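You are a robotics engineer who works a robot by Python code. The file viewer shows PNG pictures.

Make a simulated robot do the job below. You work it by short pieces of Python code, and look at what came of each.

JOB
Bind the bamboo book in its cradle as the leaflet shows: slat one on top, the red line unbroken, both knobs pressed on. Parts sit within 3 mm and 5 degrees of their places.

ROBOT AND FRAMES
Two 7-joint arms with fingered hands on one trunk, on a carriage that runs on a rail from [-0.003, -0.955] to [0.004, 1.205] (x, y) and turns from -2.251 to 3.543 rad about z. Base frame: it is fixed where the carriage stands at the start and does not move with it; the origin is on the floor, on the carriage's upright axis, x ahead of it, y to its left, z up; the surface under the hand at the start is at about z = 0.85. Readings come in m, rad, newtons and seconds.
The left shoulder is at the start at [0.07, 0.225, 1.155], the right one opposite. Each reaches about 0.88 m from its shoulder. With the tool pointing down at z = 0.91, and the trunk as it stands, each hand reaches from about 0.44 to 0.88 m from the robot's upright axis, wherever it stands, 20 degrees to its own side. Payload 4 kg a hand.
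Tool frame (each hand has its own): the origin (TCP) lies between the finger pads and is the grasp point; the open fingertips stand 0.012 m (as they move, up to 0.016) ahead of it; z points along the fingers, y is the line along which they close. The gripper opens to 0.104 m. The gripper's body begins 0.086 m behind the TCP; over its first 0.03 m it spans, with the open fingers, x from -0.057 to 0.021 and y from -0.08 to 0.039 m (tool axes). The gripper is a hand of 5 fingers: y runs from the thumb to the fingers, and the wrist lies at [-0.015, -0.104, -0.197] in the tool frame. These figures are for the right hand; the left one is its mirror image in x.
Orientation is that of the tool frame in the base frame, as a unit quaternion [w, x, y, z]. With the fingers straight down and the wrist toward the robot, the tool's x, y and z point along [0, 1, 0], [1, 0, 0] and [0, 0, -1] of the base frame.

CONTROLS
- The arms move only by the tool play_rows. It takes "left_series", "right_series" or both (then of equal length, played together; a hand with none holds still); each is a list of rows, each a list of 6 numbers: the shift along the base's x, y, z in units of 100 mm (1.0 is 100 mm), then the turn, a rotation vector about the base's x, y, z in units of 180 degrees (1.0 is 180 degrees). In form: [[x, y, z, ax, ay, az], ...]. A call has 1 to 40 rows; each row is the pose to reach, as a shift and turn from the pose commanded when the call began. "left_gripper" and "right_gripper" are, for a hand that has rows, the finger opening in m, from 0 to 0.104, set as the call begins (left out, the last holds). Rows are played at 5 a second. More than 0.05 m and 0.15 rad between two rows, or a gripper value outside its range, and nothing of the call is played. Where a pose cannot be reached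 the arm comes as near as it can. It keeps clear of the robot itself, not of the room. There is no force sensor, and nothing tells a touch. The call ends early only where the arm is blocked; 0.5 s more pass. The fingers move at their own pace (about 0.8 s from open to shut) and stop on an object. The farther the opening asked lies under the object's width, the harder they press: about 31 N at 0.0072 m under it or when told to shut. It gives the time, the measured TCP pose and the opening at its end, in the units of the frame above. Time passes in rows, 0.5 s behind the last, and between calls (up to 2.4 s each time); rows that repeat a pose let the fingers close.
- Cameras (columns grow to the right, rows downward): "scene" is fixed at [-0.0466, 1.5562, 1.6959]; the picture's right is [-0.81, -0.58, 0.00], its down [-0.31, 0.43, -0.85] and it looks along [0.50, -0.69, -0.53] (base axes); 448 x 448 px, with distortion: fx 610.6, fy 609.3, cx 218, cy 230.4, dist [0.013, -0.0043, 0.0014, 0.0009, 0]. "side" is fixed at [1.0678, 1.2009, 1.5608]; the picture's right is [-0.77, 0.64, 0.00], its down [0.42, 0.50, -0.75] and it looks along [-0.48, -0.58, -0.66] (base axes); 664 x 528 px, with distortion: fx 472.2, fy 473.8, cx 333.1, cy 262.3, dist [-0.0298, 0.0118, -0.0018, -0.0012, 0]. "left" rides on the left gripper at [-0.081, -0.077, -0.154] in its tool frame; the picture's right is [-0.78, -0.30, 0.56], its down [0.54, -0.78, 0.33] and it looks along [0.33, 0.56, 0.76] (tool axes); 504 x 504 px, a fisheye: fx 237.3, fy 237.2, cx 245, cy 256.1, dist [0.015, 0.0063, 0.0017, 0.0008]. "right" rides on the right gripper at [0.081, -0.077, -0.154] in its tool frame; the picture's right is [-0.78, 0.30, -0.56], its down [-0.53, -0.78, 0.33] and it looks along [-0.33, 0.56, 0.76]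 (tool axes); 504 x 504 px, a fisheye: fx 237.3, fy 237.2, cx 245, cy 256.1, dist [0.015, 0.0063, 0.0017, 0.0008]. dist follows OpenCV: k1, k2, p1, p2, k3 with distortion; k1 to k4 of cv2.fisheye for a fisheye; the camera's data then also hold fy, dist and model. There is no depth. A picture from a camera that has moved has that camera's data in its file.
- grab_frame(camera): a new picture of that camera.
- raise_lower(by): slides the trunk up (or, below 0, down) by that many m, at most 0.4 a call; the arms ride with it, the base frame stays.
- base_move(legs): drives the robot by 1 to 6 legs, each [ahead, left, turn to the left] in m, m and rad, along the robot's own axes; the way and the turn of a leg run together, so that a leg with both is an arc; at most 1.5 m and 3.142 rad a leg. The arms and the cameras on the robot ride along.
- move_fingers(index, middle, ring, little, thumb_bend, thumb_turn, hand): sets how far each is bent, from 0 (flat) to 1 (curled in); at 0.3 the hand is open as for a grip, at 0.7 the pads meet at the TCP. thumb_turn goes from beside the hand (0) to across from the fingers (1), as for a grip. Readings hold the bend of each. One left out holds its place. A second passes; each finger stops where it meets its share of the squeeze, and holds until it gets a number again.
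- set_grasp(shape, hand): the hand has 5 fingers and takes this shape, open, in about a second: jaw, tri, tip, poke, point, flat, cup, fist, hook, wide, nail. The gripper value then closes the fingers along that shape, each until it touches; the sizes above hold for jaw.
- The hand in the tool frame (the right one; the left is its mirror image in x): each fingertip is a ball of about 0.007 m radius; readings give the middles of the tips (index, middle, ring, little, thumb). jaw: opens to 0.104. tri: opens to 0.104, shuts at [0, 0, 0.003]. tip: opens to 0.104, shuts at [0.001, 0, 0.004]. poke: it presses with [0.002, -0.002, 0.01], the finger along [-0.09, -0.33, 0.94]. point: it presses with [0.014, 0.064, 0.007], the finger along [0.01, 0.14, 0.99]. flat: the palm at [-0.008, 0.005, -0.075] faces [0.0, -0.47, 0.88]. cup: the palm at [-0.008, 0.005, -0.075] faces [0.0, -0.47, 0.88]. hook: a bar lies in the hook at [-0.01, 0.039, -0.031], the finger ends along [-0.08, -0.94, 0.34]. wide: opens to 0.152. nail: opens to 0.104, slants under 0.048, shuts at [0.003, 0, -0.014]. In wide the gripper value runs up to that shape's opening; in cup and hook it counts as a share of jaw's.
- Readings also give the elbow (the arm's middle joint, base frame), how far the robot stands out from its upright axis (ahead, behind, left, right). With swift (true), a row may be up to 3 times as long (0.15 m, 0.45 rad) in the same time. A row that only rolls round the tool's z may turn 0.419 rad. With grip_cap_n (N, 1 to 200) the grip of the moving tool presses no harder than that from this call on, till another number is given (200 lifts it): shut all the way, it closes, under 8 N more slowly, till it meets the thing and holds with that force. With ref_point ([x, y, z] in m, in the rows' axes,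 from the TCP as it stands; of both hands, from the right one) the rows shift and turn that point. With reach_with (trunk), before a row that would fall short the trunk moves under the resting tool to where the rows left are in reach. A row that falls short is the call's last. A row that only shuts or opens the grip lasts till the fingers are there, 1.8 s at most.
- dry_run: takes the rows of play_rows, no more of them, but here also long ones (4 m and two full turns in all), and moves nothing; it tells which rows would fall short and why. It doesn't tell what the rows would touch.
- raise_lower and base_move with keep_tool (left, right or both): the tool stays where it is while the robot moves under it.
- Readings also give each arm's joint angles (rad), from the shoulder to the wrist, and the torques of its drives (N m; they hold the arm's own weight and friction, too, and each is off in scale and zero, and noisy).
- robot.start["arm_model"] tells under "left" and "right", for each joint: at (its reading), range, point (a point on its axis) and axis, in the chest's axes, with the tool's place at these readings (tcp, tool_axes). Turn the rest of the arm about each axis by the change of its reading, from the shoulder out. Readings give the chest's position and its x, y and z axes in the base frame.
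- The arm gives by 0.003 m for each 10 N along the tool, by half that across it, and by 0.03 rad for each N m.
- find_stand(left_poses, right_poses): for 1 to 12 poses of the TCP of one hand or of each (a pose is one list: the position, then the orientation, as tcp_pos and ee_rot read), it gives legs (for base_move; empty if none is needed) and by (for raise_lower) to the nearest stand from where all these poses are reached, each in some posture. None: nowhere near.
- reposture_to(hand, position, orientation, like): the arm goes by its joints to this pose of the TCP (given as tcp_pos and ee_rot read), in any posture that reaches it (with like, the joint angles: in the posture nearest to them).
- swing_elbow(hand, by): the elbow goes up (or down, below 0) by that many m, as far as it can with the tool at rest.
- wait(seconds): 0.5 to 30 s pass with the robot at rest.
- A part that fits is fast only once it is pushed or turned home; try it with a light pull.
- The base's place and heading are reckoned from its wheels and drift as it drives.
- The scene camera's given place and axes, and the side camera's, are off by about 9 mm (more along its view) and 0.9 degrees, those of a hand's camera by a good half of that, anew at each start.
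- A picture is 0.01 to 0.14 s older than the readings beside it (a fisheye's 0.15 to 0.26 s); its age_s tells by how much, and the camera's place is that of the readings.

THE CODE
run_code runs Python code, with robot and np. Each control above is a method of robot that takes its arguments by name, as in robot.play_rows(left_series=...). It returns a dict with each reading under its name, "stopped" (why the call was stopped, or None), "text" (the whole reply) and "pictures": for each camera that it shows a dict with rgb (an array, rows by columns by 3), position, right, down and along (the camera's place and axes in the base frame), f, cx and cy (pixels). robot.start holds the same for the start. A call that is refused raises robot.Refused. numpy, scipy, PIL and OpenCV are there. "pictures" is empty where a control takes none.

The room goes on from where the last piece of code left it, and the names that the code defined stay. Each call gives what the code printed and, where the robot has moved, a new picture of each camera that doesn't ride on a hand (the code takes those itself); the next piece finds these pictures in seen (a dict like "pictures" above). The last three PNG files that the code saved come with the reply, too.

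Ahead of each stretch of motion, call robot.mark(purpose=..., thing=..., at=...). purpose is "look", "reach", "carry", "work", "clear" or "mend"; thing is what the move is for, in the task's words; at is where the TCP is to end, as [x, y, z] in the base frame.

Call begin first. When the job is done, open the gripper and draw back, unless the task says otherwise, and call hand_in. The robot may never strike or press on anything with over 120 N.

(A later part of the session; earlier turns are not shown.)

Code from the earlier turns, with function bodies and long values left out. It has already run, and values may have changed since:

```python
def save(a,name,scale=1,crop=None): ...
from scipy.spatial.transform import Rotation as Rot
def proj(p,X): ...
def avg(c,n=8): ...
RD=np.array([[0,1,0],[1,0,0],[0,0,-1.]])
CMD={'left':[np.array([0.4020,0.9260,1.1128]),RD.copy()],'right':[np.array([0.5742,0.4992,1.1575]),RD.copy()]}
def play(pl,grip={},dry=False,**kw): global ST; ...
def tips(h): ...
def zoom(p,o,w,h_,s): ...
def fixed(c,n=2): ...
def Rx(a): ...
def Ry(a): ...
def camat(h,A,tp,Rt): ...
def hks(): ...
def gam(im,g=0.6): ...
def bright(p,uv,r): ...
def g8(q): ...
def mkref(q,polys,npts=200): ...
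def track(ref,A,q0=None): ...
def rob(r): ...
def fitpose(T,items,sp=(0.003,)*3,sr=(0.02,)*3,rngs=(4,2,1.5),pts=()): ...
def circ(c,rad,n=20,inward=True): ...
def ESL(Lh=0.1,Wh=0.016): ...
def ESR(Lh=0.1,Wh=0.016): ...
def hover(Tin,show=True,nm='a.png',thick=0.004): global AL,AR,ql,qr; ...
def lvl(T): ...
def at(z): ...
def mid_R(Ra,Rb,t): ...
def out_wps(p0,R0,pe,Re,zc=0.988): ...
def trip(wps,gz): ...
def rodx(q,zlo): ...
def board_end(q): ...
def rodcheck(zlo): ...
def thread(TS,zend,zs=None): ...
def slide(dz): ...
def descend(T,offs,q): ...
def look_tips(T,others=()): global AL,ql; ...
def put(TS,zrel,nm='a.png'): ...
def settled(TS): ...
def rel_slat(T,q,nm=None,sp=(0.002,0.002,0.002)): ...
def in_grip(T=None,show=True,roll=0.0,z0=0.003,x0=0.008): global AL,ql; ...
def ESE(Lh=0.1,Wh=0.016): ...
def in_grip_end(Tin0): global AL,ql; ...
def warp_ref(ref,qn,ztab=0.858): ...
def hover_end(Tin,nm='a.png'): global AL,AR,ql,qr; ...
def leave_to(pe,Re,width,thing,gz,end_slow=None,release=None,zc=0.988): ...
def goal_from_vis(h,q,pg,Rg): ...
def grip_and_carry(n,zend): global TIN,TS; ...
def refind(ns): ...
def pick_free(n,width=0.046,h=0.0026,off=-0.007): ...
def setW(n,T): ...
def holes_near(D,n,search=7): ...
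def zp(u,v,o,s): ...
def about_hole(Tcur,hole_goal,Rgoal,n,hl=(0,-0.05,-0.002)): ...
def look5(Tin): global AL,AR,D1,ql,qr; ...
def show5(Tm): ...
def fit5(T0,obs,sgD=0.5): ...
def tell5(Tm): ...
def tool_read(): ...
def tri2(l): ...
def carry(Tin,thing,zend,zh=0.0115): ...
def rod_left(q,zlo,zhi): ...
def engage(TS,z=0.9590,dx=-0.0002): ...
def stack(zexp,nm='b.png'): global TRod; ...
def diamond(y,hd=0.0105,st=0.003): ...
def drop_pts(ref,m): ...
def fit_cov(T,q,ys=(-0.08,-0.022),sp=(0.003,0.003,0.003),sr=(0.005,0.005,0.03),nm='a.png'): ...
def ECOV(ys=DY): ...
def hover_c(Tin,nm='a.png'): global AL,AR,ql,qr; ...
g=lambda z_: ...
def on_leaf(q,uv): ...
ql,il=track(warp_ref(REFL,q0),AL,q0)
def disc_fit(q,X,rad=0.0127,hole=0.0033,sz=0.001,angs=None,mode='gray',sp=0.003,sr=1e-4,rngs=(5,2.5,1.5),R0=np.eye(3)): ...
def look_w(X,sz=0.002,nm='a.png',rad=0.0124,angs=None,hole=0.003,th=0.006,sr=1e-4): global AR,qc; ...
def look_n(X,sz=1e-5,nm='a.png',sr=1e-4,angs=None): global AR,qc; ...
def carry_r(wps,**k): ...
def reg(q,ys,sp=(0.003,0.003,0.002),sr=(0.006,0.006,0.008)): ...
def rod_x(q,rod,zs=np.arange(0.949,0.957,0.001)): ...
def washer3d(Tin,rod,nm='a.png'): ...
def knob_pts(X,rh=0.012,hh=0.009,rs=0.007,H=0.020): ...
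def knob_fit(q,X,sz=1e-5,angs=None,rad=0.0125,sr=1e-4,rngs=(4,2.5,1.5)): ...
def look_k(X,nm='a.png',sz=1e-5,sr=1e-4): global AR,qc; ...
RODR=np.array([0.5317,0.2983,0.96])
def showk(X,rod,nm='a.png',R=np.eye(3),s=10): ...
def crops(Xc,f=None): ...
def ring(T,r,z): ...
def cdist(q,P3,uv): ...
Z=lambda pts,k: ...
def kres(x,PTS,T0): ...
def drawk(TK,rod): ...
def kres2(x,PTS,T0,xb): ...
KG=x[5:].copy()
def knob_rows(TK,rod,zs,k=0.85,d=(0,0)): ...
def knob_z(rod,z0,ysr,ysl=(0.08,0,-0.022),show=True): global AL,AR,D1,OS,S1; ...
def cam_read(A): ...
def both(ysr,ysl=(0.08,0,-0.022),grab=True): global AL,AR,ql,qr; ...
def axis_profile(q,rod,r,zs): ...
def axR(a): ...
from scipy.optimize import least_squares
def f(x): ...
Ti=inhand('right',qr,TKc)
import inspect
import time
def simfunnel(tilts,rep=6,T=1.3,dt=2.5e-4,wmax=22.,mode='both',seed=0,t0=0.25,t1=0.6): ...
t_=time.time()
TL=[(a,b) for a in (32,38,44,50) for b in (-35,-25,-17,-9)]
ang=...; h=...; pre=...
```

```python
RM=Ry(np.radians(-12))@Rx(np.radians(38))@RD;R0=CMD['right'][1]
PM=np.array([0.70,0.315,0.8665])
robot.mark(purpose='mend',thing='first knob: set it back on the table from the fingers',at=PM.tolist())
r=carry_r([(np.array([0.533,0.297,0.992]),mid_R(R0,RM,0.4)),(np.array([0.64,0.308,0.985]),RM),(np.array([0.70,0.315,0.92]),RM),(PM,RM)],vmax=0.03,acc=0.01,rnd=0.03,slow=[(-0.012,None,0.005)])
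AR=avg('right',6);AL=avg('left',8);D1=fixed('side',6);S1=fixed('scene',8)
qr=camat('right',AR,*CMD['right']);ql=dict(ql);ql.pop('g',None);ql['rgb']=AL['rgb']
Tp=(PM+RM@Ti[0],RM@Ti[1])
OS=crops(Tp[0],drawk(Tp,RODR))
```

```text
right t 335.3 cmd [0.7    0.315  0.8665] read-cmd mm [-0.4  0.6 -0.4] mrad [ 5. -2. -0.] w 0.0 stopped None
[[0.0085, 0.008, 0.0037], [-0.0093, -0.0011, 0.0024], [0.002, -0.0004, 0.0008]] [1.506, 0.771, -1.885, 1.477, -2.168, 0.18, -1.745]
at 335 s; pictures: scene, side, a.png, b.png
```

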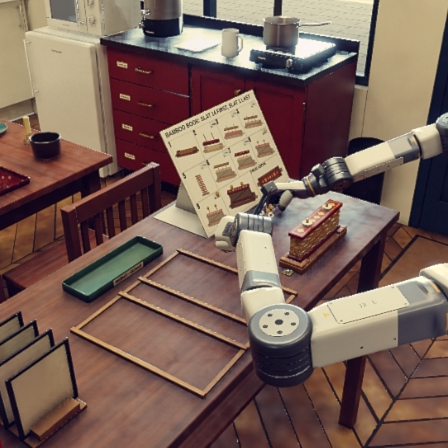

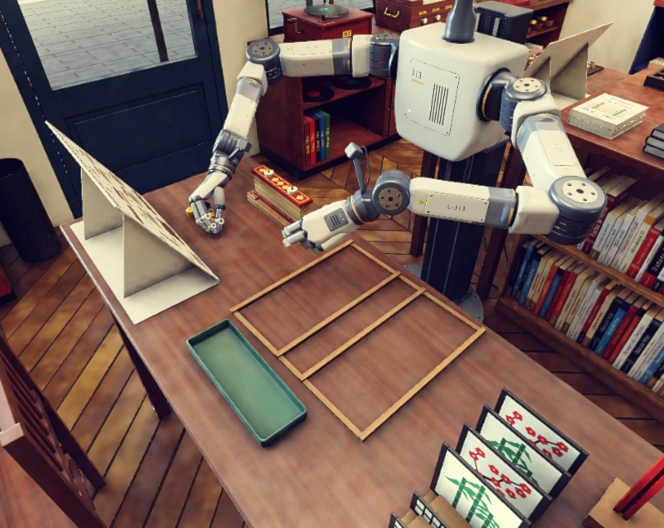

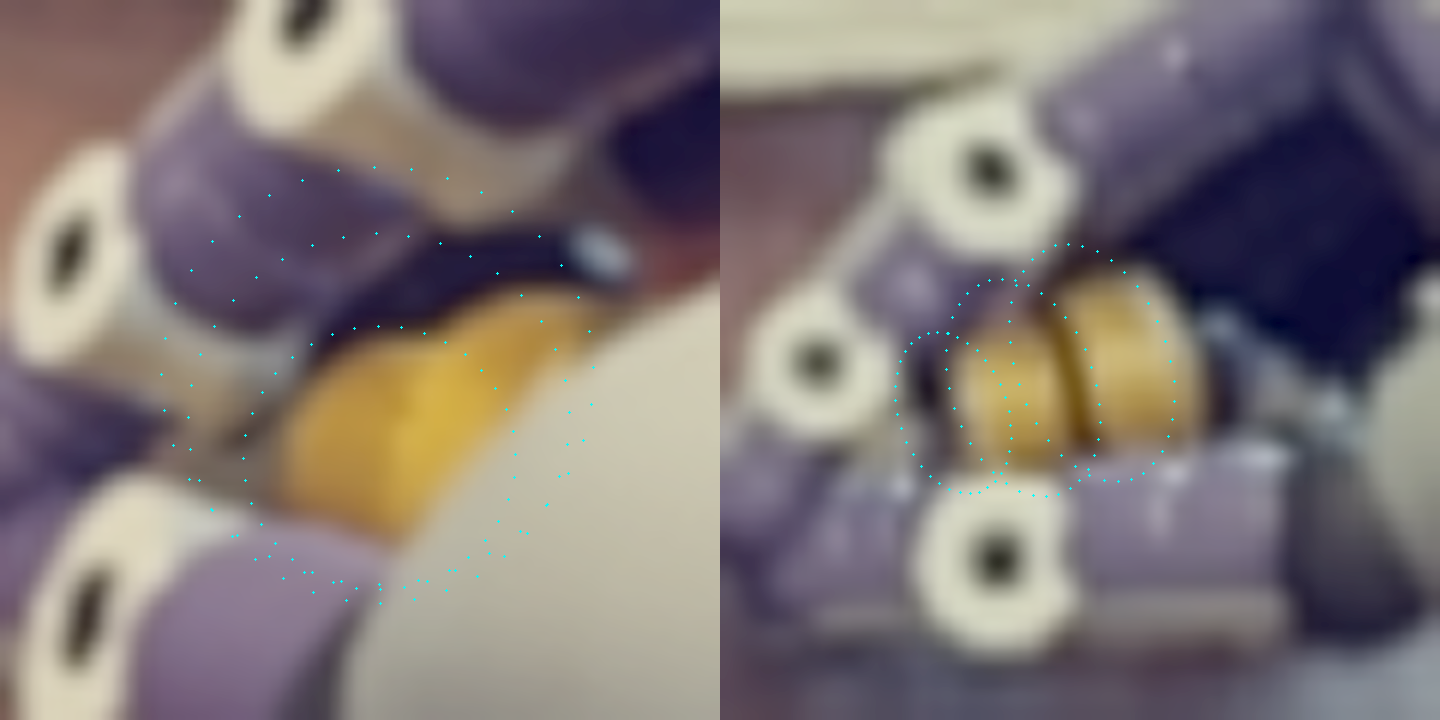

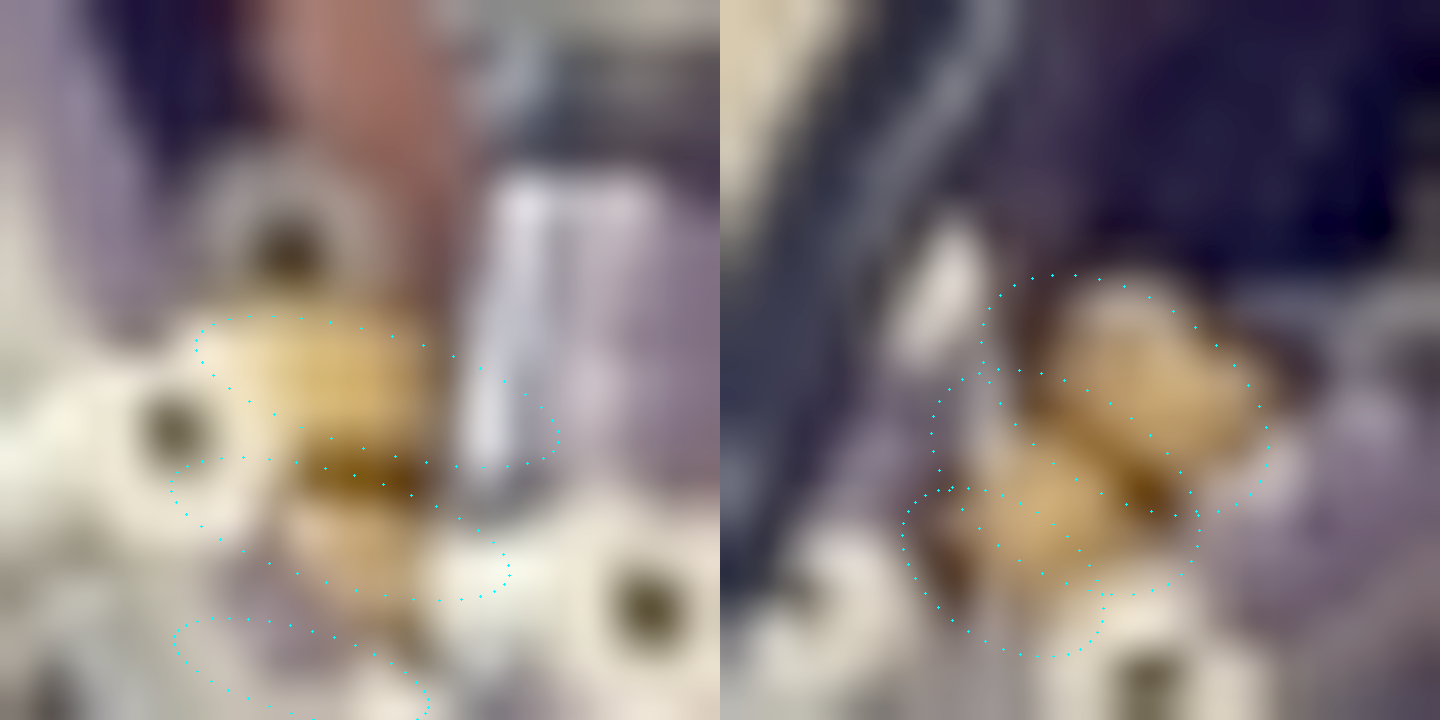

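```python
Xb,e=tri2([(qr,zp(305,465,*OS[0])),(ql,zp(965-720,415,*OS[1]))]);print((Xb-PM)@RM*1000,e)
PT=[(qr,2,[zp(u,v,*OS[0]) for u,v in [(280,470),(297,400),(345,355)]]),(qr,1,[zp(u,v,*OS[0]) for u,v in [(398,450),(425,362),(470,305),(408,520)]]),
(ql,2,[zp(u-720,v,*OS[1]) for u,v in [(950,355),(962,410),(982,460)]]),(ql,1,[zp(u-720,v,*OS[1]) for u,v in [(1055,310),(1082,370),(1098,440)]]),(ql,0,[zp(u-720,v,*OS[1]) for u,v in [(1110,268),(1165,320),(1192,390)]]),
(D1,1,[zp(u,v,*OS[2]) for u,v in [(310,450),(400,462)]]),(S1,1,[zp(u-720,v,*OS[3]) for u,v in [(1060,400),(1160,470)]])]
G=[(KG[0],0),(KG[1],KG[2]),(KG[3],KG[4])]
# the left camera's offset at this place, from the finger pins
for nm,(ur,ul) in {'iPIP':((303,12),(990-720,172)),'iDIP':((68,255),(817-720,365)),'tIP':((88,612),(997-720,562))}.items():
    X,e=tri2([(qr,zp(*ur,*OS[0])),(ql,zp(*ul,*OS[1]))]);print(nm,((X-PM)@RM*1000).round(1),e)
def f(x):
    T=(PM+RM@x[:3],RM@axR([x[3],x[4],-1]))
    return np.concatenate([cdist(q,ring(T,*G[k]),uv) for q,k,uv in PT])
for x0 in ([-0.012,0,-0.038,-0.2,0],[-0.008,0,-0.038,0.1,0],[-0.015,0,-0.035,-0.5,0]):
    s=least_squares(f,x0,x_scale=[1e-3]*3+[.1,.1]);print(s.x.round(4),round(s.cost,2))
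    if x0[0]==-0.012 or s.cost<best.cost: best=s
x=best.x;print(best.fun.round(1));T2=(PM+RM@x[:3],RM@axR([x[3],x[4],-1]));print(T2[1][:,2])
OS=crops(Tp[0],drawk(T2,RODR))
```

```text
[  2.11536289   5.79516892 -19.41561863] [np.float64(1.11), np.float64(0.5)]
iPIP [ 19.7  21.9 -34. ] [np.float64(0.23), np.float64(0.1)]
iDIP [17.6 13.9 -9.8] [np.float64(0.42), np.float64(0.2)]
tIP [ 11.5 -10.6 -17.2] [np.float64(0.64), np.float64(0.28)]
[-0.01    0.0055 -0.0375 -0.3726 -0.0516] 1.83
[-0.0067  0.004  -0.0423 -0.2474 -0.0022] 8.09
[-0.01    0.0054 -0.0375 -0.3723 -0.0526] 1.83
[ 0.2  0.2 -0.2  0.3 -0.   0.1 -0.5  0.2 -0.9 -0.6  0.6  0.4  0.2 -0.4
  0.5  0.7 -0.1 -0.6 -0.2 -0.2]
[-0.15598886 -0.8510547   0.5013715 ]
at 335 s; pictures: a.png, b.png
```

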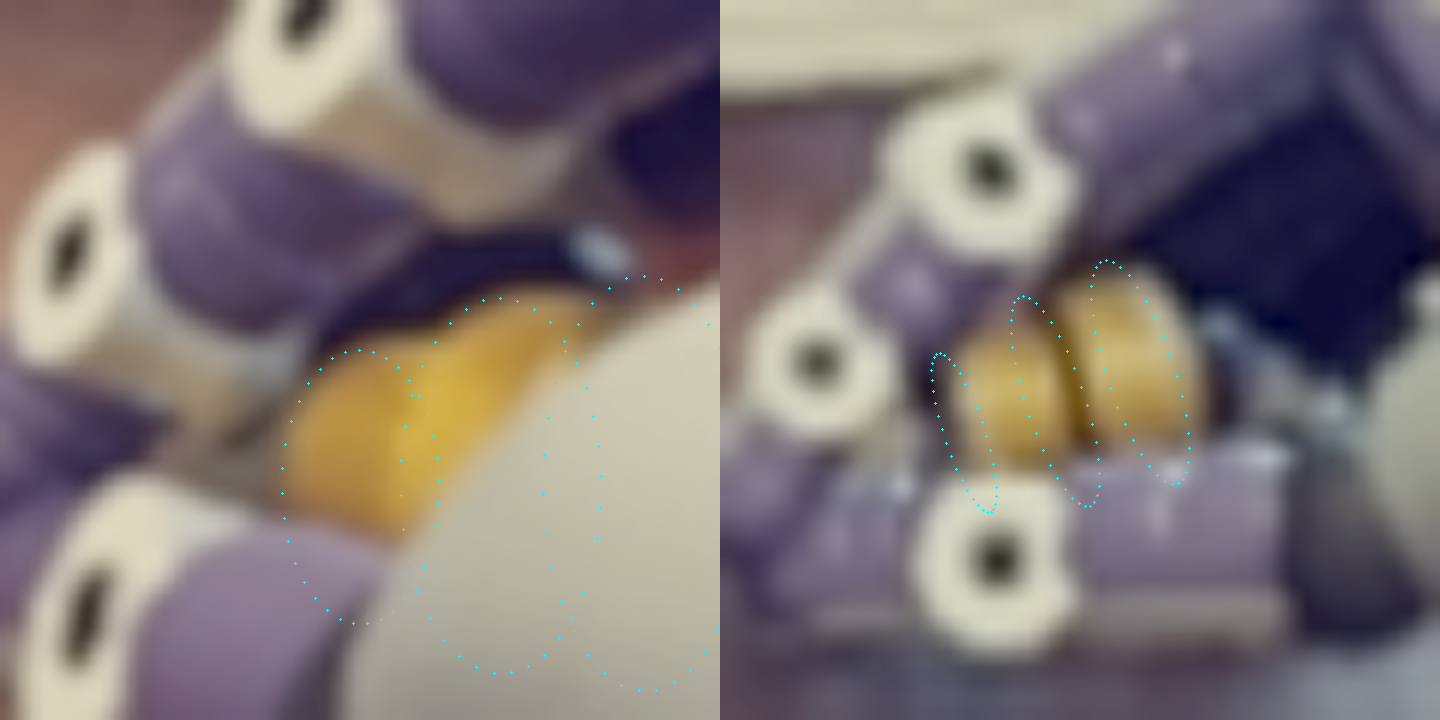

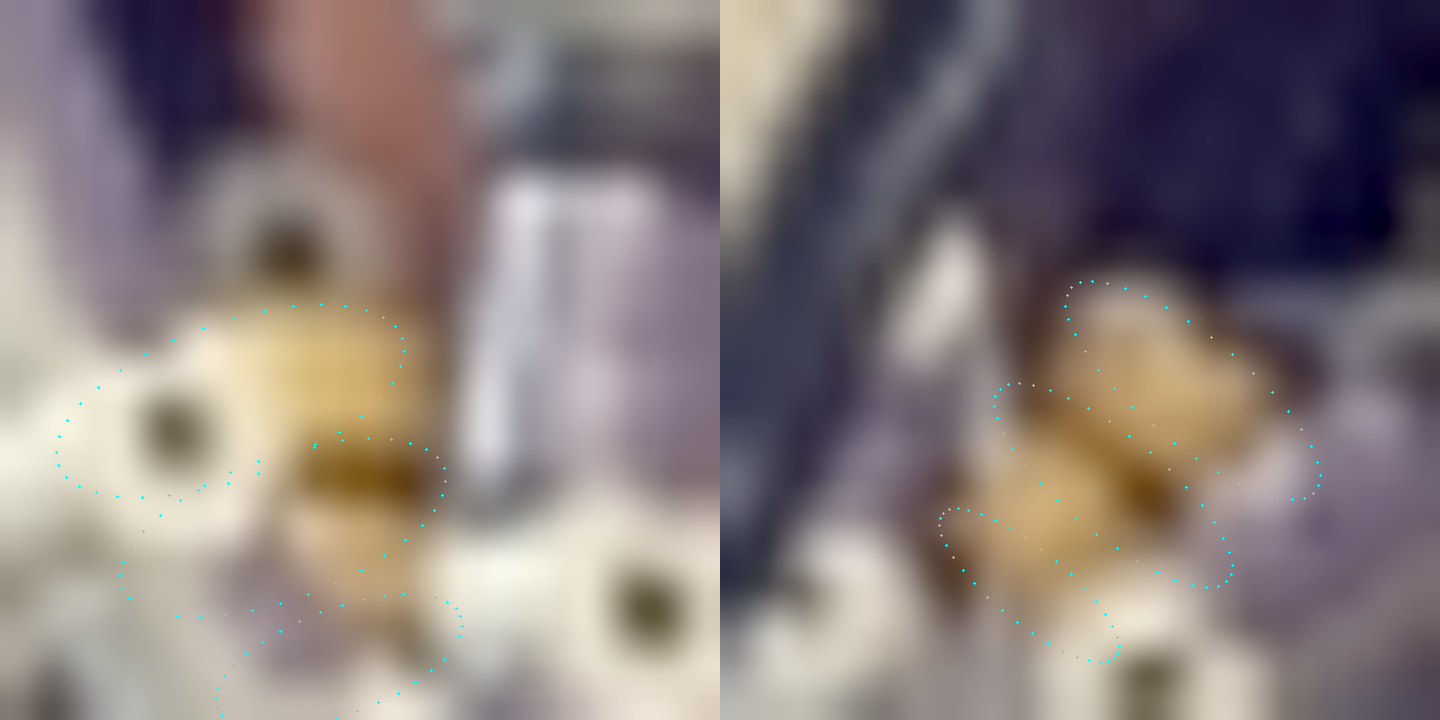

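```python
src=inspect.getsource(simfunnel)
src=src.replace("def simfunnel(","def simf2(").replace("[10.5,23.7,-32.7],[9.5,15,-9.2],[7.7,6.9,3.2]","[10.8,23.5,-33],[9.6,15,-9.4],[8.5,8,3.7]").replace("[-7.8,23,-35],[-8.5,12.5,-10.5],[-9.2,3.5,2.9]","[-7.8,22.5,-35],[-8.5,10,-10.5],[-9.3,-1.1,2.4]").replace("[1.5,-12,-15.6],[2.4,-2.1,1]","[1.5,-11,-16.5],[2,-0.4,0.8]")
src=src.replace("ax=np.array([0.58,-0.33,-0.74])","ax=np.array([-0.33,-0.05,-0.94])").replace("np.array([8.5,3,-35.5])","np.array([-9,4,-39.5])")
src=src.replace("fm={'both':np.ones(11),'thumb':(sg<0)*2.,'fing':(sg>0)*2.}[mode];","fm=np.r_[np.full(4,(wmax-2)/wmax),np.array([1,1+3/wmax,1+10/wmax,1+16/wmax]),np.array([1+6/wmax,1+10/wmax,1+15/wmax])];")
exec(src)
t_=time.time()
TL=[(a,b) for a in (-30,-20,-10,0,10) for b in (-15,-5,5,15)]
for wm,t1 in ((30.,0.3),(30.,0.7)):
    tl,ang,h,pre,xe,ae=simf2(TL,rep=6,T=0.65+t1,wmax=wm,t0=0.25,t1=t1,seed=3);ang=np.nan_to_num(ang)
    print(wm,t1)
    for i,t in enumerate(TL):
        m=slice(i*6,i*6+6);print(t,'ang',ang[m].round(0),'hmax',h[m].max().round(0),pre[1][m].mean(0).round(2))
print(time.time()-t_)
```

```text
30.0 0.3
(-30, -15) ang [81. 80. 81. 81. 81. 80.] hmax 10.0 [-0.36 -0.2  -0.91]
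(-30, -5) ang [ 81.   0. 164.  81.  81.   2.] hmax 13.0 [-0.35 -0.17 -0.92]
(-30, 5) ang [ 80.  81. 125.  81. 176.  81.] hmax 14.0 [-0.36 -0.21 -0.91]
(-30, 15) ang [81.  0. 81.  0. 82. 81.] hmax 13.0 [-0.38 -0.19 -0.91]
(-20, -15) ang [81. 81. 81. 80.  0. 81.] hmax 13.0 [-0.37 -0.23 -0.9 ]
(-20, -5) ang [ 0. 81.  0. 81. 81. 80.] hmax 13.0 [-0.39 -0.22 -0.9 ]
(-20, 5) ang [172.   0.   0.   0.   0. 161.] hmax 13.0 [-0.36 -0.2  -0.91]
(-20, 15) ang [ 83.  81.  80.  81. 178.  81.] hmax 11.0 [-0.38 -0.19 -0.91]
(-10, -15) ang [ 81.  80. 160.  81.  81.  81.] hmax 11.0 [-0.38 -0.21 -0.9 ]
(-10, -5) ang [ 81.  81. 165.  81.  81.  81.] hmax 11.0 [-0.39 -0.21 -0.89]
(-10, 5) ang [ 81. 169. 162.  81.  80.  81.] hmax 11.0 [-0.38 -0.19 -0.9 ]
(-10, 15) ang [ 81.  80.  80.  81. 169. 165.] hmax 11.0 [-0.39 -0.19 -0.9 ]
(0, -15) ang [ 81.  81.  81. 163.  81.  81.] hmax 11.0 [-0.39 -0.19 -0.9 ]
(0, -5) ang [81. 81. 81. 81. 81. 80.] hmax 10.0 [-0.39 -0.18 -0.9 ]
(0, 5) ang [ 81.  81.  81. 172.  81.  81.] hmax 11.0 [-0.38 -0.17 -0.91]
(0, 15) ang [164.  81.  81.  81.  81.  81.] hmax 11.0 [-0.26 -0.08 -0.62]
(10, -15) ang [171.  81.  81.  81.  81. 174.] hmax 11.0 [-0.41 -0.22 -0.88]
(10, -5) ang [81. 81. 81. 81. 81. 81.] hmax 10.0 [-0.41 -0.2  -0.89]
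(10, 5) ang [81. 81. 81. 81. 81. 81.] hmax 10.0 [-0.41 -0.17 -0.9 ]
(10, 15) ang [81. 80. 81. 81. 81. 81.] hmax 10.0 [-0.39 -0.19 -0.9 ]
30.0 0.7
(-30, -15) ang [170. 170.  81.  81.  81. 166.] hmax 11.0 [-0.36 -0.2  -0.91]
(-30, -5) ang [ 81.  81.   0.  81. 180.  81.] hmax 13.0 [-0.35 -0.17 -0.92]
(-30, 5) ang [ 81.  81.  81. 177.  81. 163.] hmax 11.0 [-0.36 -0.21 -0.91]
(-30, 15) ang [163. 180. 180. 173.  81.  81.] hmax 11.0 [-0.38 -0.19 -0.91]
(-20, -15) ang [ 81. 180.  81.  81. 162.  81.] hmax 11.0 [-0.37 -0.23 -0.9 ]
(-20, -5) ang [171.  81.  81.  81. 166. 180.] hmax 11.0 [-0.39 -0.22 -0.9 ]
(-20, 5) ang [81. 81. 81. 81. 81. 80.] hmax 10.0 [-0.36 -0.2  -0.91]
(-20, 15) ang [ 0. 81. 81. 81. 81. 81.] hmax 10.0 [-0.38 -0.19 -0.91]
(-10, -15) ang [81. 81. 81. 81. 81. 81.] hmax 10.0 [-0.38 -0.21 -0.9 ]
(-10, -5) ang [ 81.  81. 176.  81.  81.  81.] hmax 10.0 [-0.39 -0.21 -0.89]
(-10, 5) ang [ 81.  81.  81.  81.  81. 166.] hmax 11.0 [-0.38 -0.19 -0.9 ]
(-10, 15) ang [ 81.  81. 178.  81.  81.  81.] hmax 10.0 [-0.39 -0.19 -0.9 ]
(0, -15) ang [179.  81.  81. 178.  81.  81.] hmax 10.0 [-0.39 -0.19 -0.9 ]
(0, -5) ang [180.  81.  81.  81.  81.  81.] hmax 10.0 [-0.39 -0.18 -0.9 ]
(0, 5) ang [81. 81. 81. 81. 81. 81.] hmax 10.0 [-0.38 -0.17 -0.91]
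(0, 15) ang [180.  81.  81.  81.  81.  81.] hmax 10.0 [-0.26 -0.08 -0.62]
(10, -15) ang [81. 81. 81. 81. 81. 81.] hmax 10.0 [-0.41 -0.22 -0.88]
(10, -5) ang [ 81.  81. 180.  81.  81.  81.] hmax 10.0 [-0.41 -0.2  -0.89]
(10, 5) ang [ 81.  81.  81.  81. 178.  81.] hmax 10.0 [-0.41 -0.17 -0.9 ]
(10, 15) ang [81. 81. 81. 81. 81. 81.] hmax 10.0 [-0.39 -0.19 -0.9 ]
51.71450757980347
at 335 s; pictures: none, as the robot has not moved
```

```python
src3=src.replace("def simf2(","def simf3(pre_t,").replace("mu=rng.uniform(0.7,1.5,B)","mu=np.tile(np.linspace(0.35,1.3,rep),len(tilts))")
src3=src3.replace("    for it in range(int(T/dt)):\n","    g1=g.copy();g0=-(Ry(np.radians(pre_t[1]))@Rx(np.radians(pre_t[0]))@RD)[2]*9810.\n    for it in range(int(T/dt)):\n        ug=np.clip((it*dt-(t0-0.15))/0.1,0,1);g=g0*(1-ug)+g1*ug\n")
exec(src3)
t_=time.time()
TL=[(0,b) for b in (0,6,12,20,30)]+[(-8,12),(8,12)]
for pre_t in ((-25,35),(-35,55)):
  for wm,t1 in ((16.,0.25),):
    tl,ang,h,pre,xe,ae=simf3(pre_t,TL,rep=8,T=1.0+t1,wmax=wm,t0=0.6,t1=t1,seed=3);ang=np.nan_to_num(ang)
    print(pre_t,wm,t1)
    for i,t in enumerate(TL):
        m=slice(i*8,i*8+8);print(t,'ang',ang[m].round(0),'z',xe[m,2].round(0),'pre ax x',pre[1][m,0].round(1),'y',pre[1][m,1].round(1))
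print(time.time()-t_)
```

```text
(-25, 35) 16.0 0.25
(0, 0) ang [ 81.  81. 159. 164. 163.  80.  80.  81.] z [1. 2. 1. 2. 1. 1. 2. 3.] pre ax x [-0.6 -0.8 -0.4 -0.4 -0.4 -0.3 -0.4 -0.3] y [-0.2 -0.2 -0.2 -0.2 -0.2 -0.2 -0.2 -0.2]
(0, 6) ang [ 80.  80. 177. 161. 162.  81.  80.  81.] z [4. 5. 3. 3. 3. 3. 4. 6.] pre ax x [-0.8 -0.5 -0.4 -0.4 -0.3 -0.4 -0.4 -0.3] y [-0.3 -0.3 -0.2 -0.2 -0.2 -0.2 -0.2 -0.2]
(0, 12) ang [ 81.  43. 161.  81.  80. 176.  80.  80.] z [  9. -14.   4.  11.   6.   8.   5.   3.] pre ax x [-0.6 -0.6 -0.4 -0.4 -0.4 -0.4 -0.4 -0.4] y [-0.2 -0.4 -0.2 -0.2 -0.2 -0.2 -0.2 -0.1]
(0, 20) ang [167. 170. 163.  81.  81.  81.  80.  81.] z [ 6.  7.  8. 16.  9. 13. 13. 11.] pre ax x [-0.6 -0.5 -0.4 -0.4 -0.2 -0.4 -0.4 -0.4] y [-0.2 -0.2 -0.2 -0.2 -0.2 -0.2 -0.2 -0.1]
(0, 30) ang [ 80. 179.  81. 177.  80. 161.  81.  81.] z [12. 11. 22. 12. 17.  9.  8. 16.] pre ax x [-0.7 -0.7 -0.4 -0.4 -0.4 -0.3 -0.4 -0.4] y [-0.2 -0.2 -0.2 -0.2 -0.2 -0.2 -0.2 -0.2]
(-8, 12) ang [ 50.  60. 161.  34. 164.  80.  80.  81.] z [ -8.  -9.   8. -10.   9.  17.  16.  16.] pre ax x [-0.4 -0.7 -0.4 -0.4 -0.4 -0.4 -0.4 -0.4] y [-0.3 -0.2 -0.3 -0.2 -0.2 -0.2 -0.2 -0.1]
(8, 12) ang [ 81. 177.  80.  81.  81.  81.  81.  81.] z [-2.  3. -4.  3.  2.  0. -1. -3.] pre ax x [-0.8  0.2 -0.3 -0.4 -0.4 -0.4 -0.4 -0.3] y [-0.3 -0.  -0.2 -0.2 -0.2 -0.2 -0.2 -0.2]
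(-35, 55) 16.0 0.25
(0, 0) ang [169.  82.  80. 175.  81.  80. 169.  81.] z [ 1. -7.  1.  2.  2.  1.  2.  2.] pre ax x [-0.7 -0.6 -0.4 -0.4 -0.4 -0.4 -0.4 -0.3] y [-0.4 -0.5 -0.2 -0.2 -0.2 -0.2 -0.2 -0.2]
(0, 6) ang [ 81.  63.  81. 171. 162.  80.  80.  81.] z [ 5. -7.  5.  4.  3.  1.  4.  6.] pre ax x [-0.9 -0.6 -0.5 -0.4 -0.3 -0.4 -0.3 -0.3] y [-0.3 -0.5 -0.2 -0.2 -0.2 -0.2 -0.2 -0.2]
(0, 12) ang [ 61.  81. 166.  81.  81. 157.  81.  80.] z [ -9. -33.   5.  10.   7.   4.   7.   8.] pre ax x [-0.7 -0.7 -0.4 -0.4 -0.4 -0.4 -0.4 -0.4] y [-0.4  0.6 -0.2 -0.2 -0.2 -0.2 -0.2 -0.1]
(0, 20) ang [174. 161.  81. 165.  81.  80.  80.  81.] z [13.  6. 14.  8.  6. 14. 17. 12.] pre ax x [-0.6 -0.5 -0.4 -0.4 -0.2 -0.4 -0.4 -0.4] y [-0.3 -0.2 -0.2 -0.2 -0.2 -0.2 -0.2 -0.1]
(0, 30) ang [ 48.  51.  81. 174.  81.  81.  81. 169.] z [-10. -11.  10.  11.  13.  11.  10.   9.] pre ax x [-0.5 -0.6 -0.4 -0.4 -0.4 -0.3 -0.4 -0.4] y [-0.5 -0.6 -0.2 -0.2 -0.2 -0.2 -0.2 -0.2]
(-8, 12) ang [ 44.  55. 160.  50. 160.  81.  80.  81.] z [ -8. -12.   8. -11.   8.  14.  15.  18.] pre ax x [-0.6 -0.7 -0.4 -0.4 -0.4 -0.4 -0.3 -0.4] y [-0.5 -0.4 -0.2 -0.2 -0.2 -0.2 -0.2 -0.2]
(8, 12) ang [175.  80.  80.  81.  81.  81.  81.  81.] z [  2. -65.  -3.   3.   2.   0.  -1.  -2.] pre ax x [-0.5 -0.3 -0.3 -0.4 -0.4 -0.4 -0.4 -0.3] y [-0.4 -0.7 -0.2 -0.2 -0.2 -0.2 -0.2 -0.2]
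27.517866611480713
at 335 s; pictures: none, as the robot has not moved
```

```python
src4=src.replace("def simf2(","def simf4(").replace("mu=rng.uniform(0.7,1.5,B)","mu=rng.uniform(0.6,1.3,B)").replace("[0,-27,-50]","[0,-29,-50]").replace("np.array([-9,4,-39.5])","np.array([-9.7,5,-38.5])").replace("[-7.8,22.5,-35]","[-7.8,24.5,-35]")
exec(src4)
t_=time.time()
TL=[(38,-12),(25,0),(10,0),(-15,0),(-20,5),(-25,0),(-25,8),(-32,0),(-32,8),(-40,5)]
tl,ang,h,pre,xe,ae=simf4(TL,rep=20,T=0.95,wmax=45.,t0=0.2,t1=0.35,seed=5);ang=np.nan_to_num(ang)
for i,t in enumerate(TL):
    m=slice(i*20,i*20+20);a=ang[m];print(t,'up',(a<30).sum(),'side',((a>=30)&(a<130)).sum(),'down',(a>=130).sum(),pre[0][m].mean(0).round(0),pre[1][m].mean(0).round(2),'dist',np.linalg.norm(xe[m],axis=1).max().round(0))
print(time.time()-t_)
```

```text
(38, -12) up 0 side 14 down 6 [-21. -14. -25.] [-0.33  0.21  0.31] dist 68.0
(25, 0) up 0 side 15 down 5 [-24. -17. -17.] [-0.17  0.29  0.42] dist 60.0
(10, 0) up 0 side 15 down 5 [-17.  -9. -19.] [-0.22 -0.12  0.06] dist 56.0
(-15, 0) up 3 side 15 down 2 [ -7.   2. -33.] [-0.34 -0.24 -0.91] dist 37.0
(-20, 5) up 1 side 18 down 1 [ -7.   2. -33.] [-0.33 -0.23 -0.92] dist 71.0
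(-25, 0) up 6 side 13 down 1 [ -6.   2. -33.] [-0.28 -0.23 -0.9 ] dist 59.0
(-25, 8) up 2 side 16 down 2 [ -5.   2. -32.] [-0.19 -0.22 -0.87] dist 66.0
(-32, 0) up 0 side 19 down 1 [ -4.   2. -33.] [-0.12 -0.21 -0.87] dist 62.0
(-32, 8) up 0 side 13 down 7 [ -2.   3. -32.] [-0.03 -0.18 -0.82] dist 69.0
(-40, 5) up 0 side 18 down 2 [ -4.   2. -33.] [-0.16 -0.18 -0.9 ] dist 60.0
31.87252116203308
at 335 s; pictures: none, as the robot has not moved
```

```python
RM=Rx(np.radians(-19))@RD
PM=np.array([0.695,0.315,0.8635])
robot.mark(purpose='mend',thing='first knob: set it back on the table from the fingers',at=PM.tolist())
r=carry_r([(PM,RM)],vmax=0.035,acc=0.008)
AR=avg('right',6);AL=avg('left',8);D1=fixed('side',6);S1=fixed('scene',8)
qr=camat('right',AR,*CMD['right']);ql=dict(ql);ql.pop('g',None);ql['rgb']=AL['rgb']
x=best.x;Tp=(PM+RM@x[:3],RM@axR([x[3],x[4],-1]))
OS=crops(Tp[0]-[0,0,0.008],drawk(Tp,RODR))
```

```text
right t 338.5 cmd [0.695  0.315  0.8635] read-cmd mm [-0.3  0.8  2.5] mrad [-2. -1.  2.] w 0.0 stopped None
[[0.0084, 0.0068, 0.0043], [-0.0099, -0.002, 0.0006], [0.0008, 0.0019, 0.0003]] [1.775, 0.291, -2.128, 1.34, -2.035, 1.101, -1.976]
at 339 s; pictures: scene, side, a.png, b.png
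```

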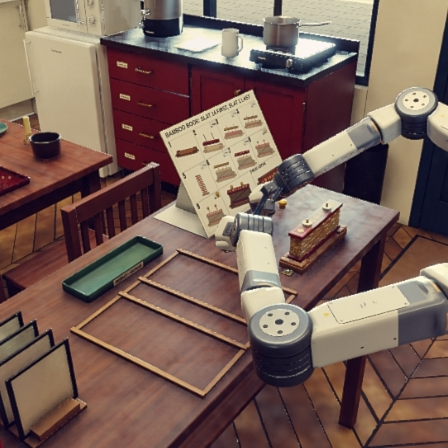

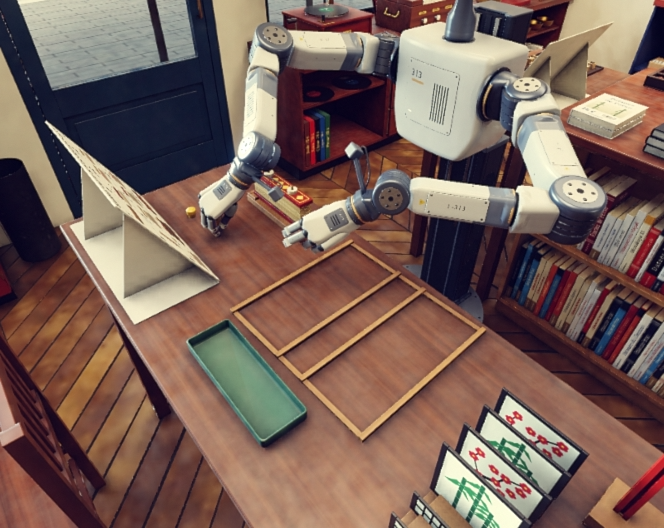

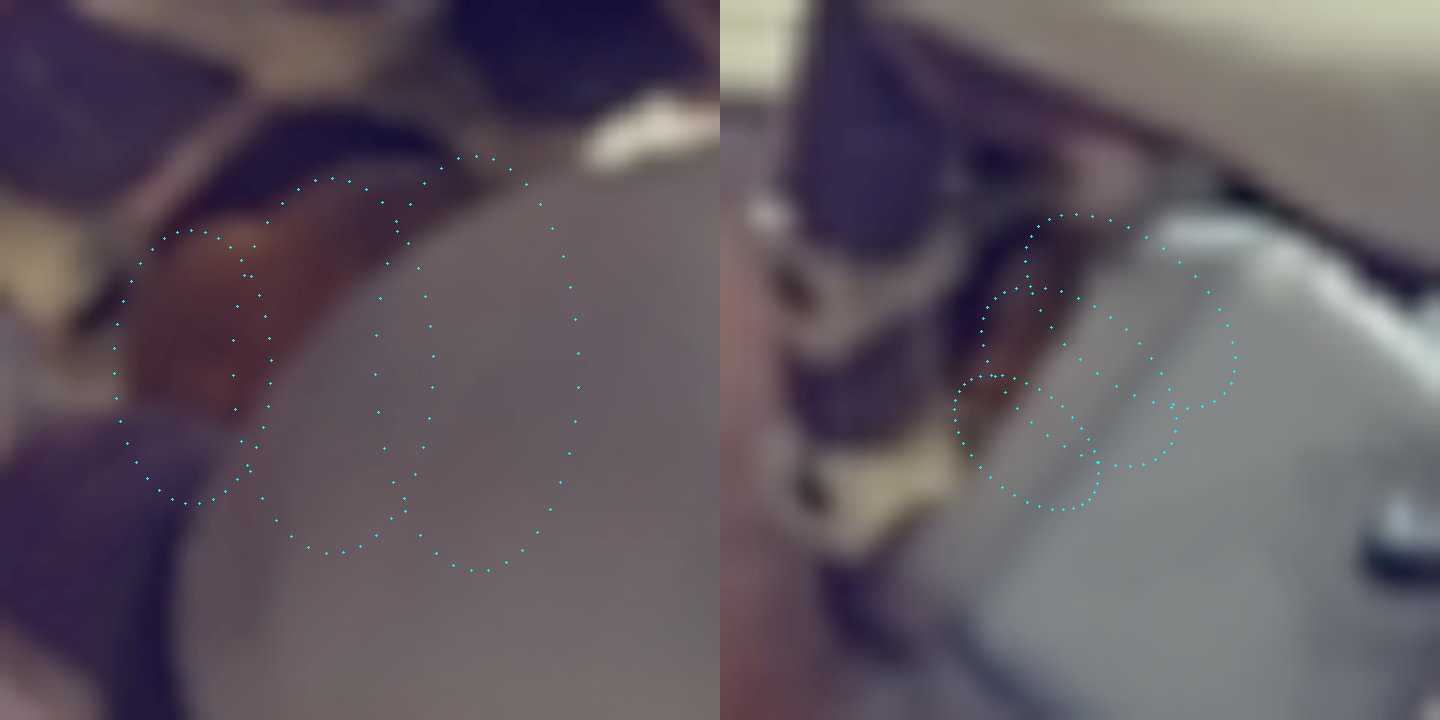

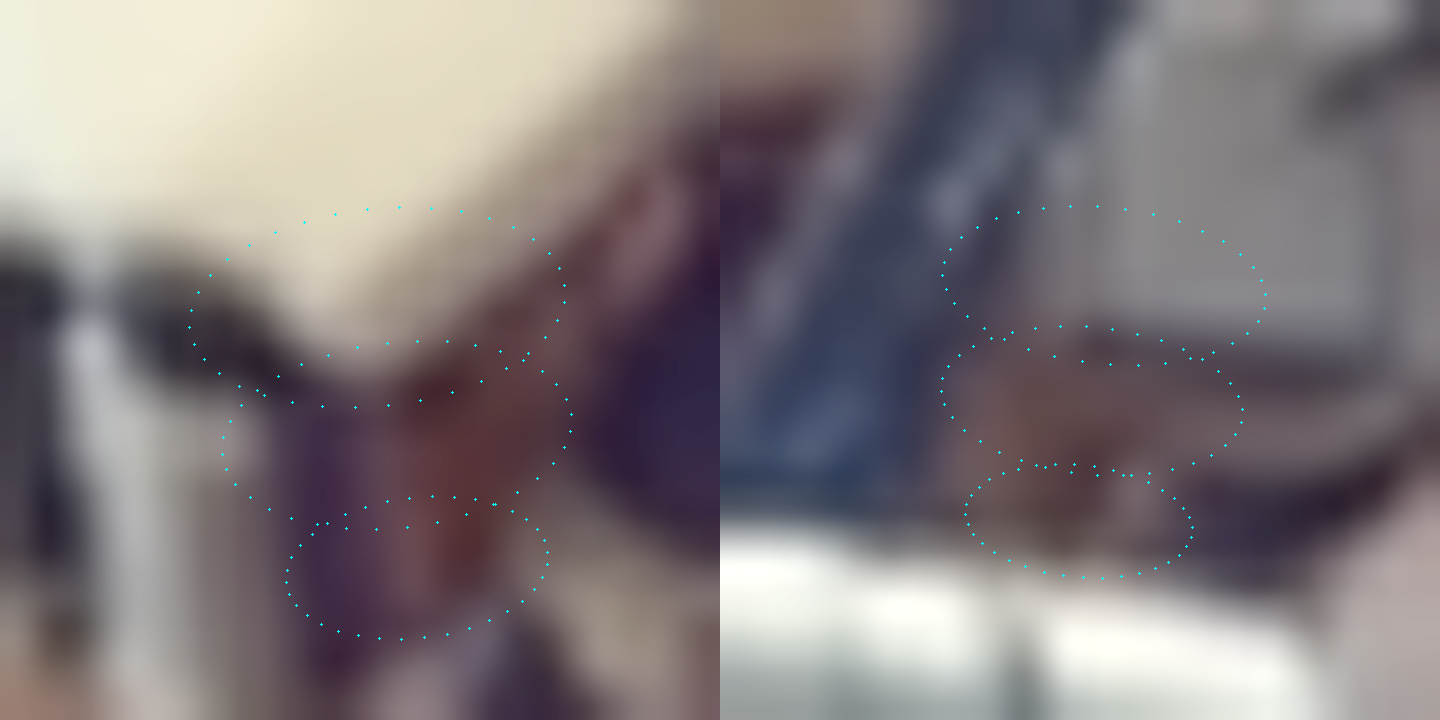

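```python
p=PM+[0,0,0.0027]
r=play({'right':[(p,RM)]*4},{'right':0.045})
print(tips('right')[[0,1,4]].tolist())
AR=avg('right',6);AL=avg('left',8);D1=fixed('side',6);S1=fixed('scene',8)
qr=camat('right',AR,*CMD['right']);ql=dict(ql);ql.pop('g',None);ql['rgb']=AL['rgb']
Xc=np.array([0.695,0.315,0.86])
ims=[]
for q in (qr,ql):
    c0=proj(q,Xc).astype(int);ims.append(gam(zoom(q,(c0[0]-60,c0[1]-60),120,120,6),0.7))
save(np.hstack(ims),'a.png')
```

```text
right t 339.6 cmd [0.695  0.315  0.8662] read-cmd mm [-0.5 -0.6 -0.6] mrad [-2.  2.  3.] w 0.0421 stopped None
[[0.0084, 0.0292, 0.004], [-0.0093, 0.029, 0.0038], [-0.0005, -0.03, 0.003]]
at 340 s; pictures: scene, side, a.png
```

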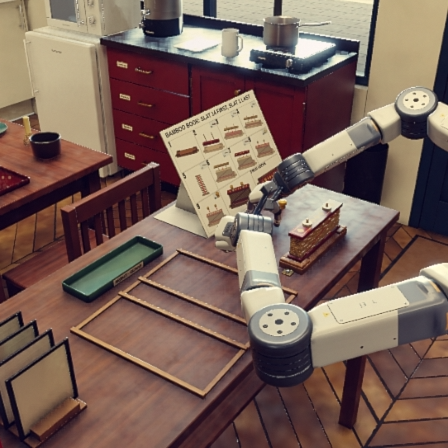

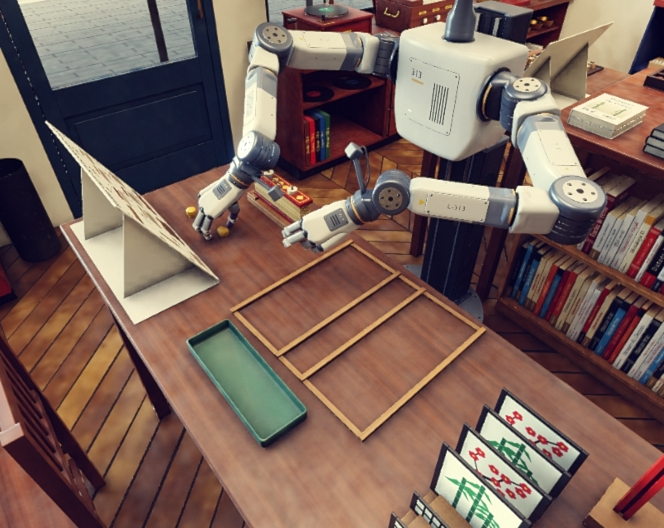

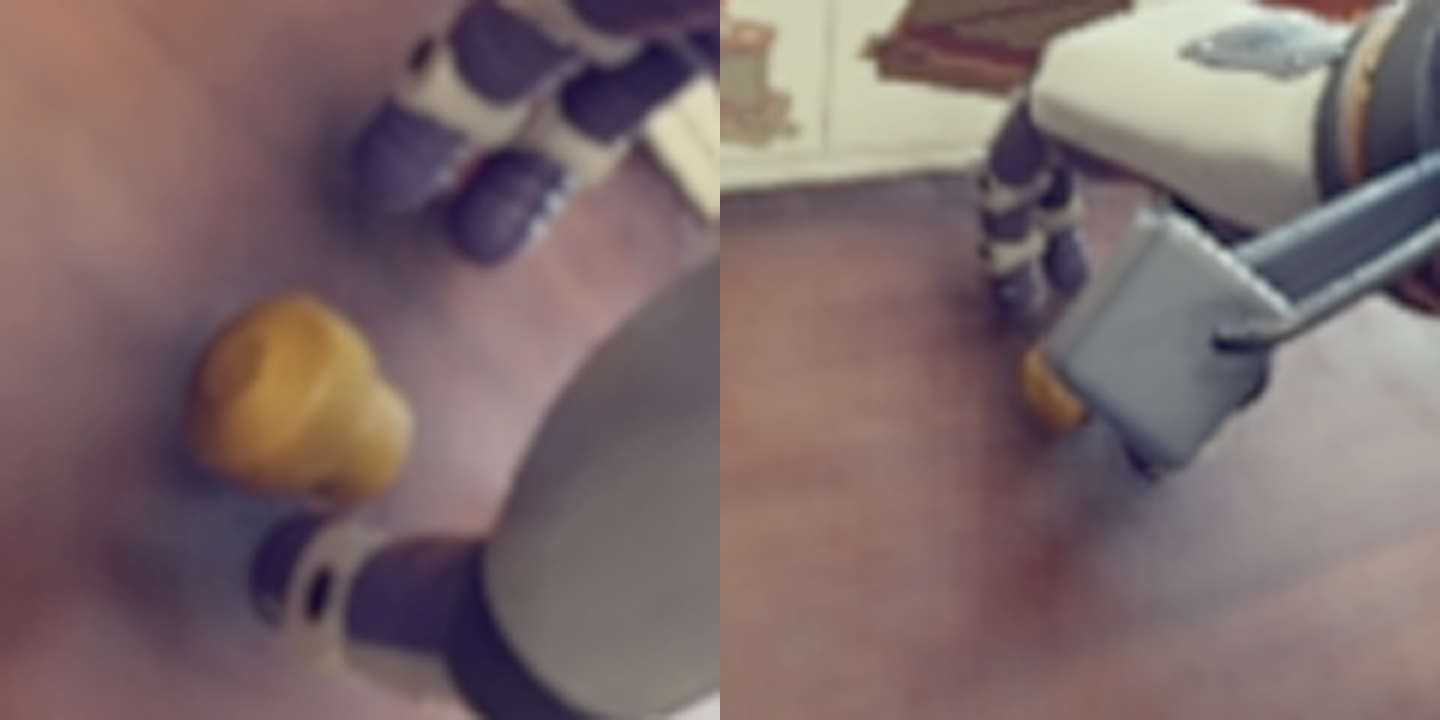

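```python
Xc=np.array([0.688,0.328,0.861])
OS=crops(Xc);print(OS)
```

```text
[((np.int64(194), np.int64(269)), 12), ((np.int64(321), np.int64(233)), 16), ((np.int64(214), np.int64(221)), 36), ((np.int64(256), np.int64(213)), 36)]
at 340 s; pictures: a.png, b.png
```

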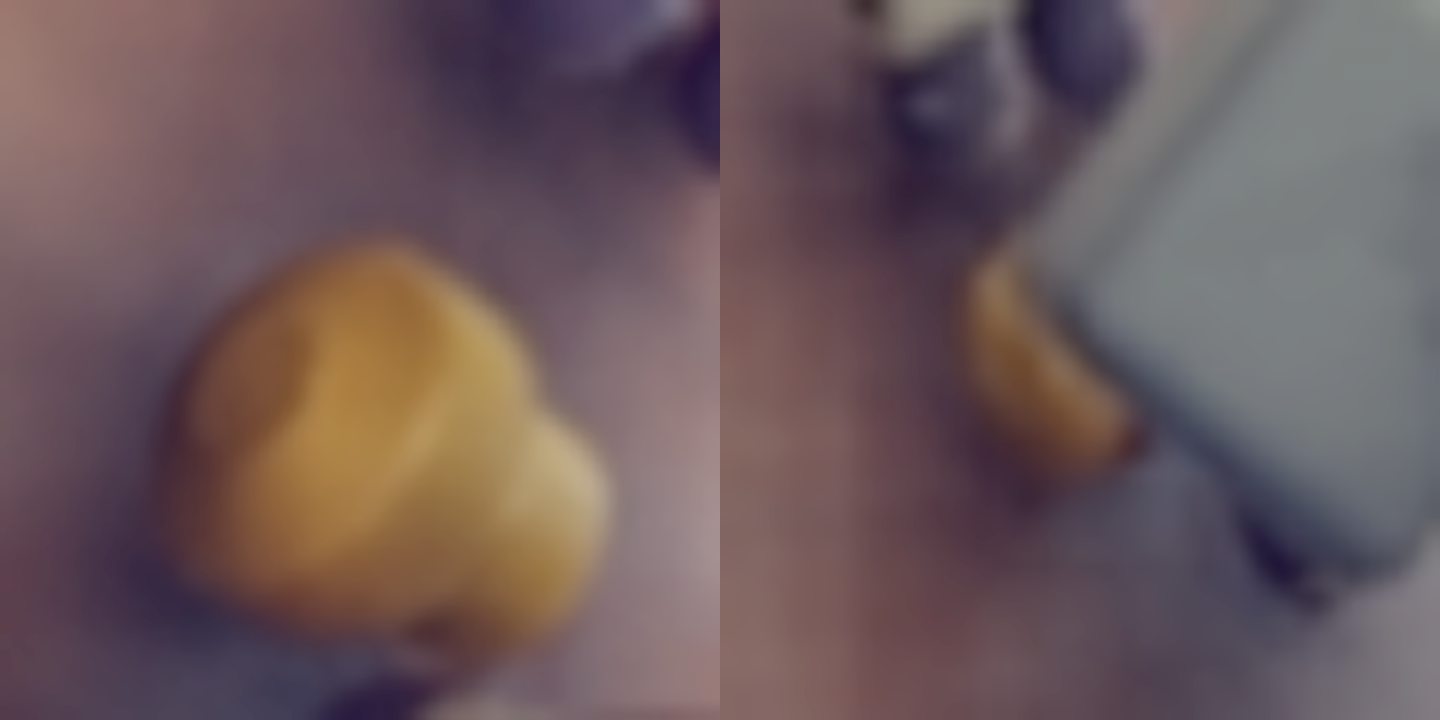

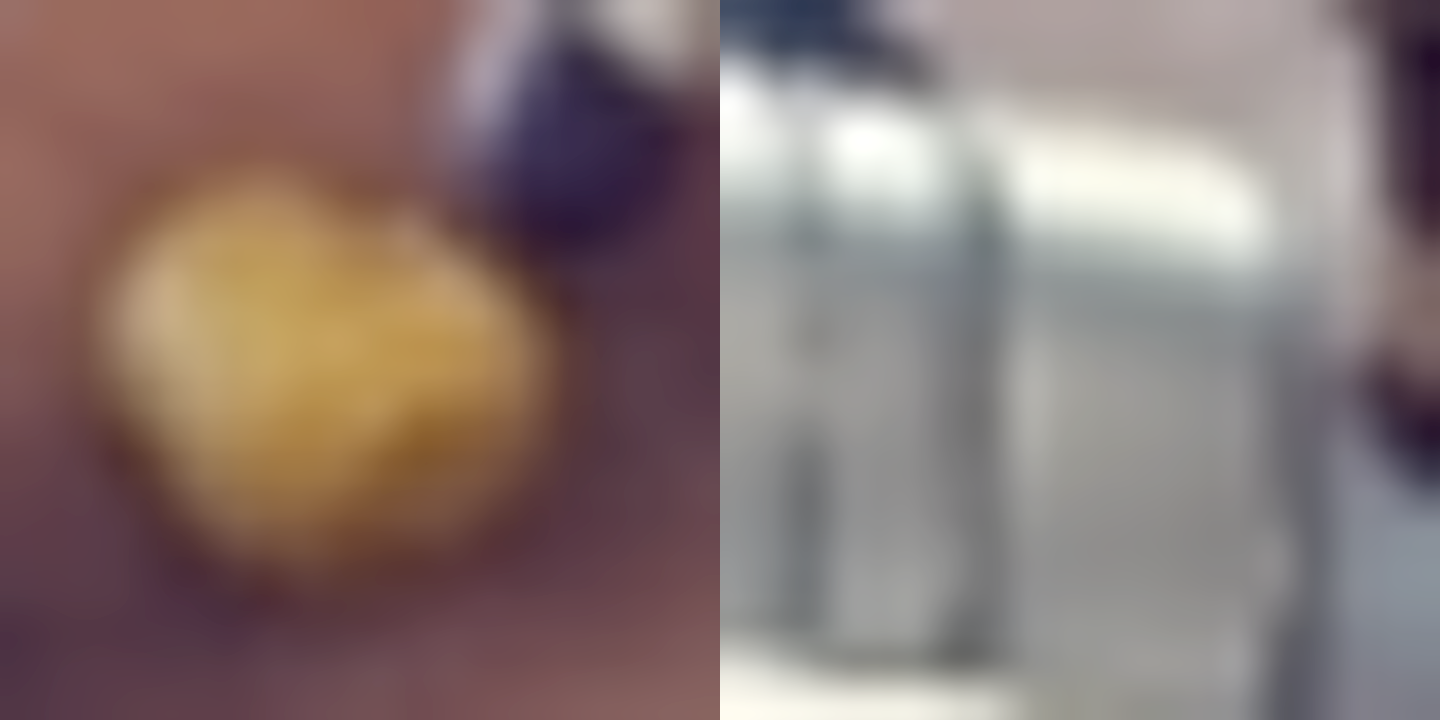

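```python
PT=[(qr,0,[zp(u,v,*OS[0]) for u,v in [(380,240),(430,300),(448,370),(425,450),(365,520),(295,570),(225,590),(170,550),(160,480),(240,318),(300,265)]]),
(qr,1,[zp(u,v,*OS[0]) for u,v in [(480,305),(528,380),(530,440),(420,600),(360,640)]]),
(qr,2,[zp(u,v,*OS[0]) for u,v in [(580,440),(610,510),(590,590),(545,645),(490,665)]]),
(qr,3,[zp(u,v,*OS[0]) for u,v in [(290,315),(312,370),(280,430),(230,460),(195,420),(220,350)]]),
(ql,0,[zp(u-720,v,*OS[1]) for u,v in [(1000,250),(962,310),(975,400),(1030,475),(1090,475)]])]
def axv(az,el): return np.array([-np.sin(az)*np.cos(el),np.cos(az)*np.cos(el),np.sin(el)])
def f(x,wl=0.3):
    T=(x[:3],axR(axv(x[3],x[4])));G=[(KG[0],0),(x[5],x[6]),(KG[3],x[7]),(x[8],x[9])]
    return np.concatenate([cdist(q,ring(T,*G[k]),uv)/0.4*(wl if q is ql else 1) for q,k,uv in PT]+[[(x[2]-0.862)/0.001,(x[4]-0.1)/0.15,(x[5]-0.0113)/0.0007,(x[6]+0.009)/0.002,(x[7]+0.0204)/0.001,(x[8]-0.005)/0.002,(x[9]-0.004)/0.002]])
s=least_squares(f,[0.685,0.332,0.862,0,0.1,0.0113,-0.009,-0.02,0.005,0.004],x_scale=[1e-3]*3+[.1,.1]+[1e-3]*5);print(s.x.round(4),s.fun.round(1))
TS_=(s.x[:3],axR(axv(s.x[3],s.x[4])));print(np.degrees(s.x[3:5]))
OS=crops(Xc,drawk(TS_,RODR))
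```

```text
[ 0.6825  0.3329  0.8611  0.063  -0.0686  0.0119 -0.0078 -0.0201  0.005
  0.0038] [ 0.2 -2.6  0.9  1.7 -0.4 -1.3 -0.4 -0.1  0.  -0.8 -0.5  0.3 -0.2  0.9
 -1.1  0.4 -0.1 -0.7  0.3  0.6 -0.6 -0.7 -0.1  0.2  0.3  0.1  0.5  3.2
  2.7  1.3 -0.2 -2.5 -0.9 -1.1  0.9  0.6  0.3  0.  -0.1]
[ 3.60776317 -3.93124318]
at 340 s; pictures: a.png, b.png
```

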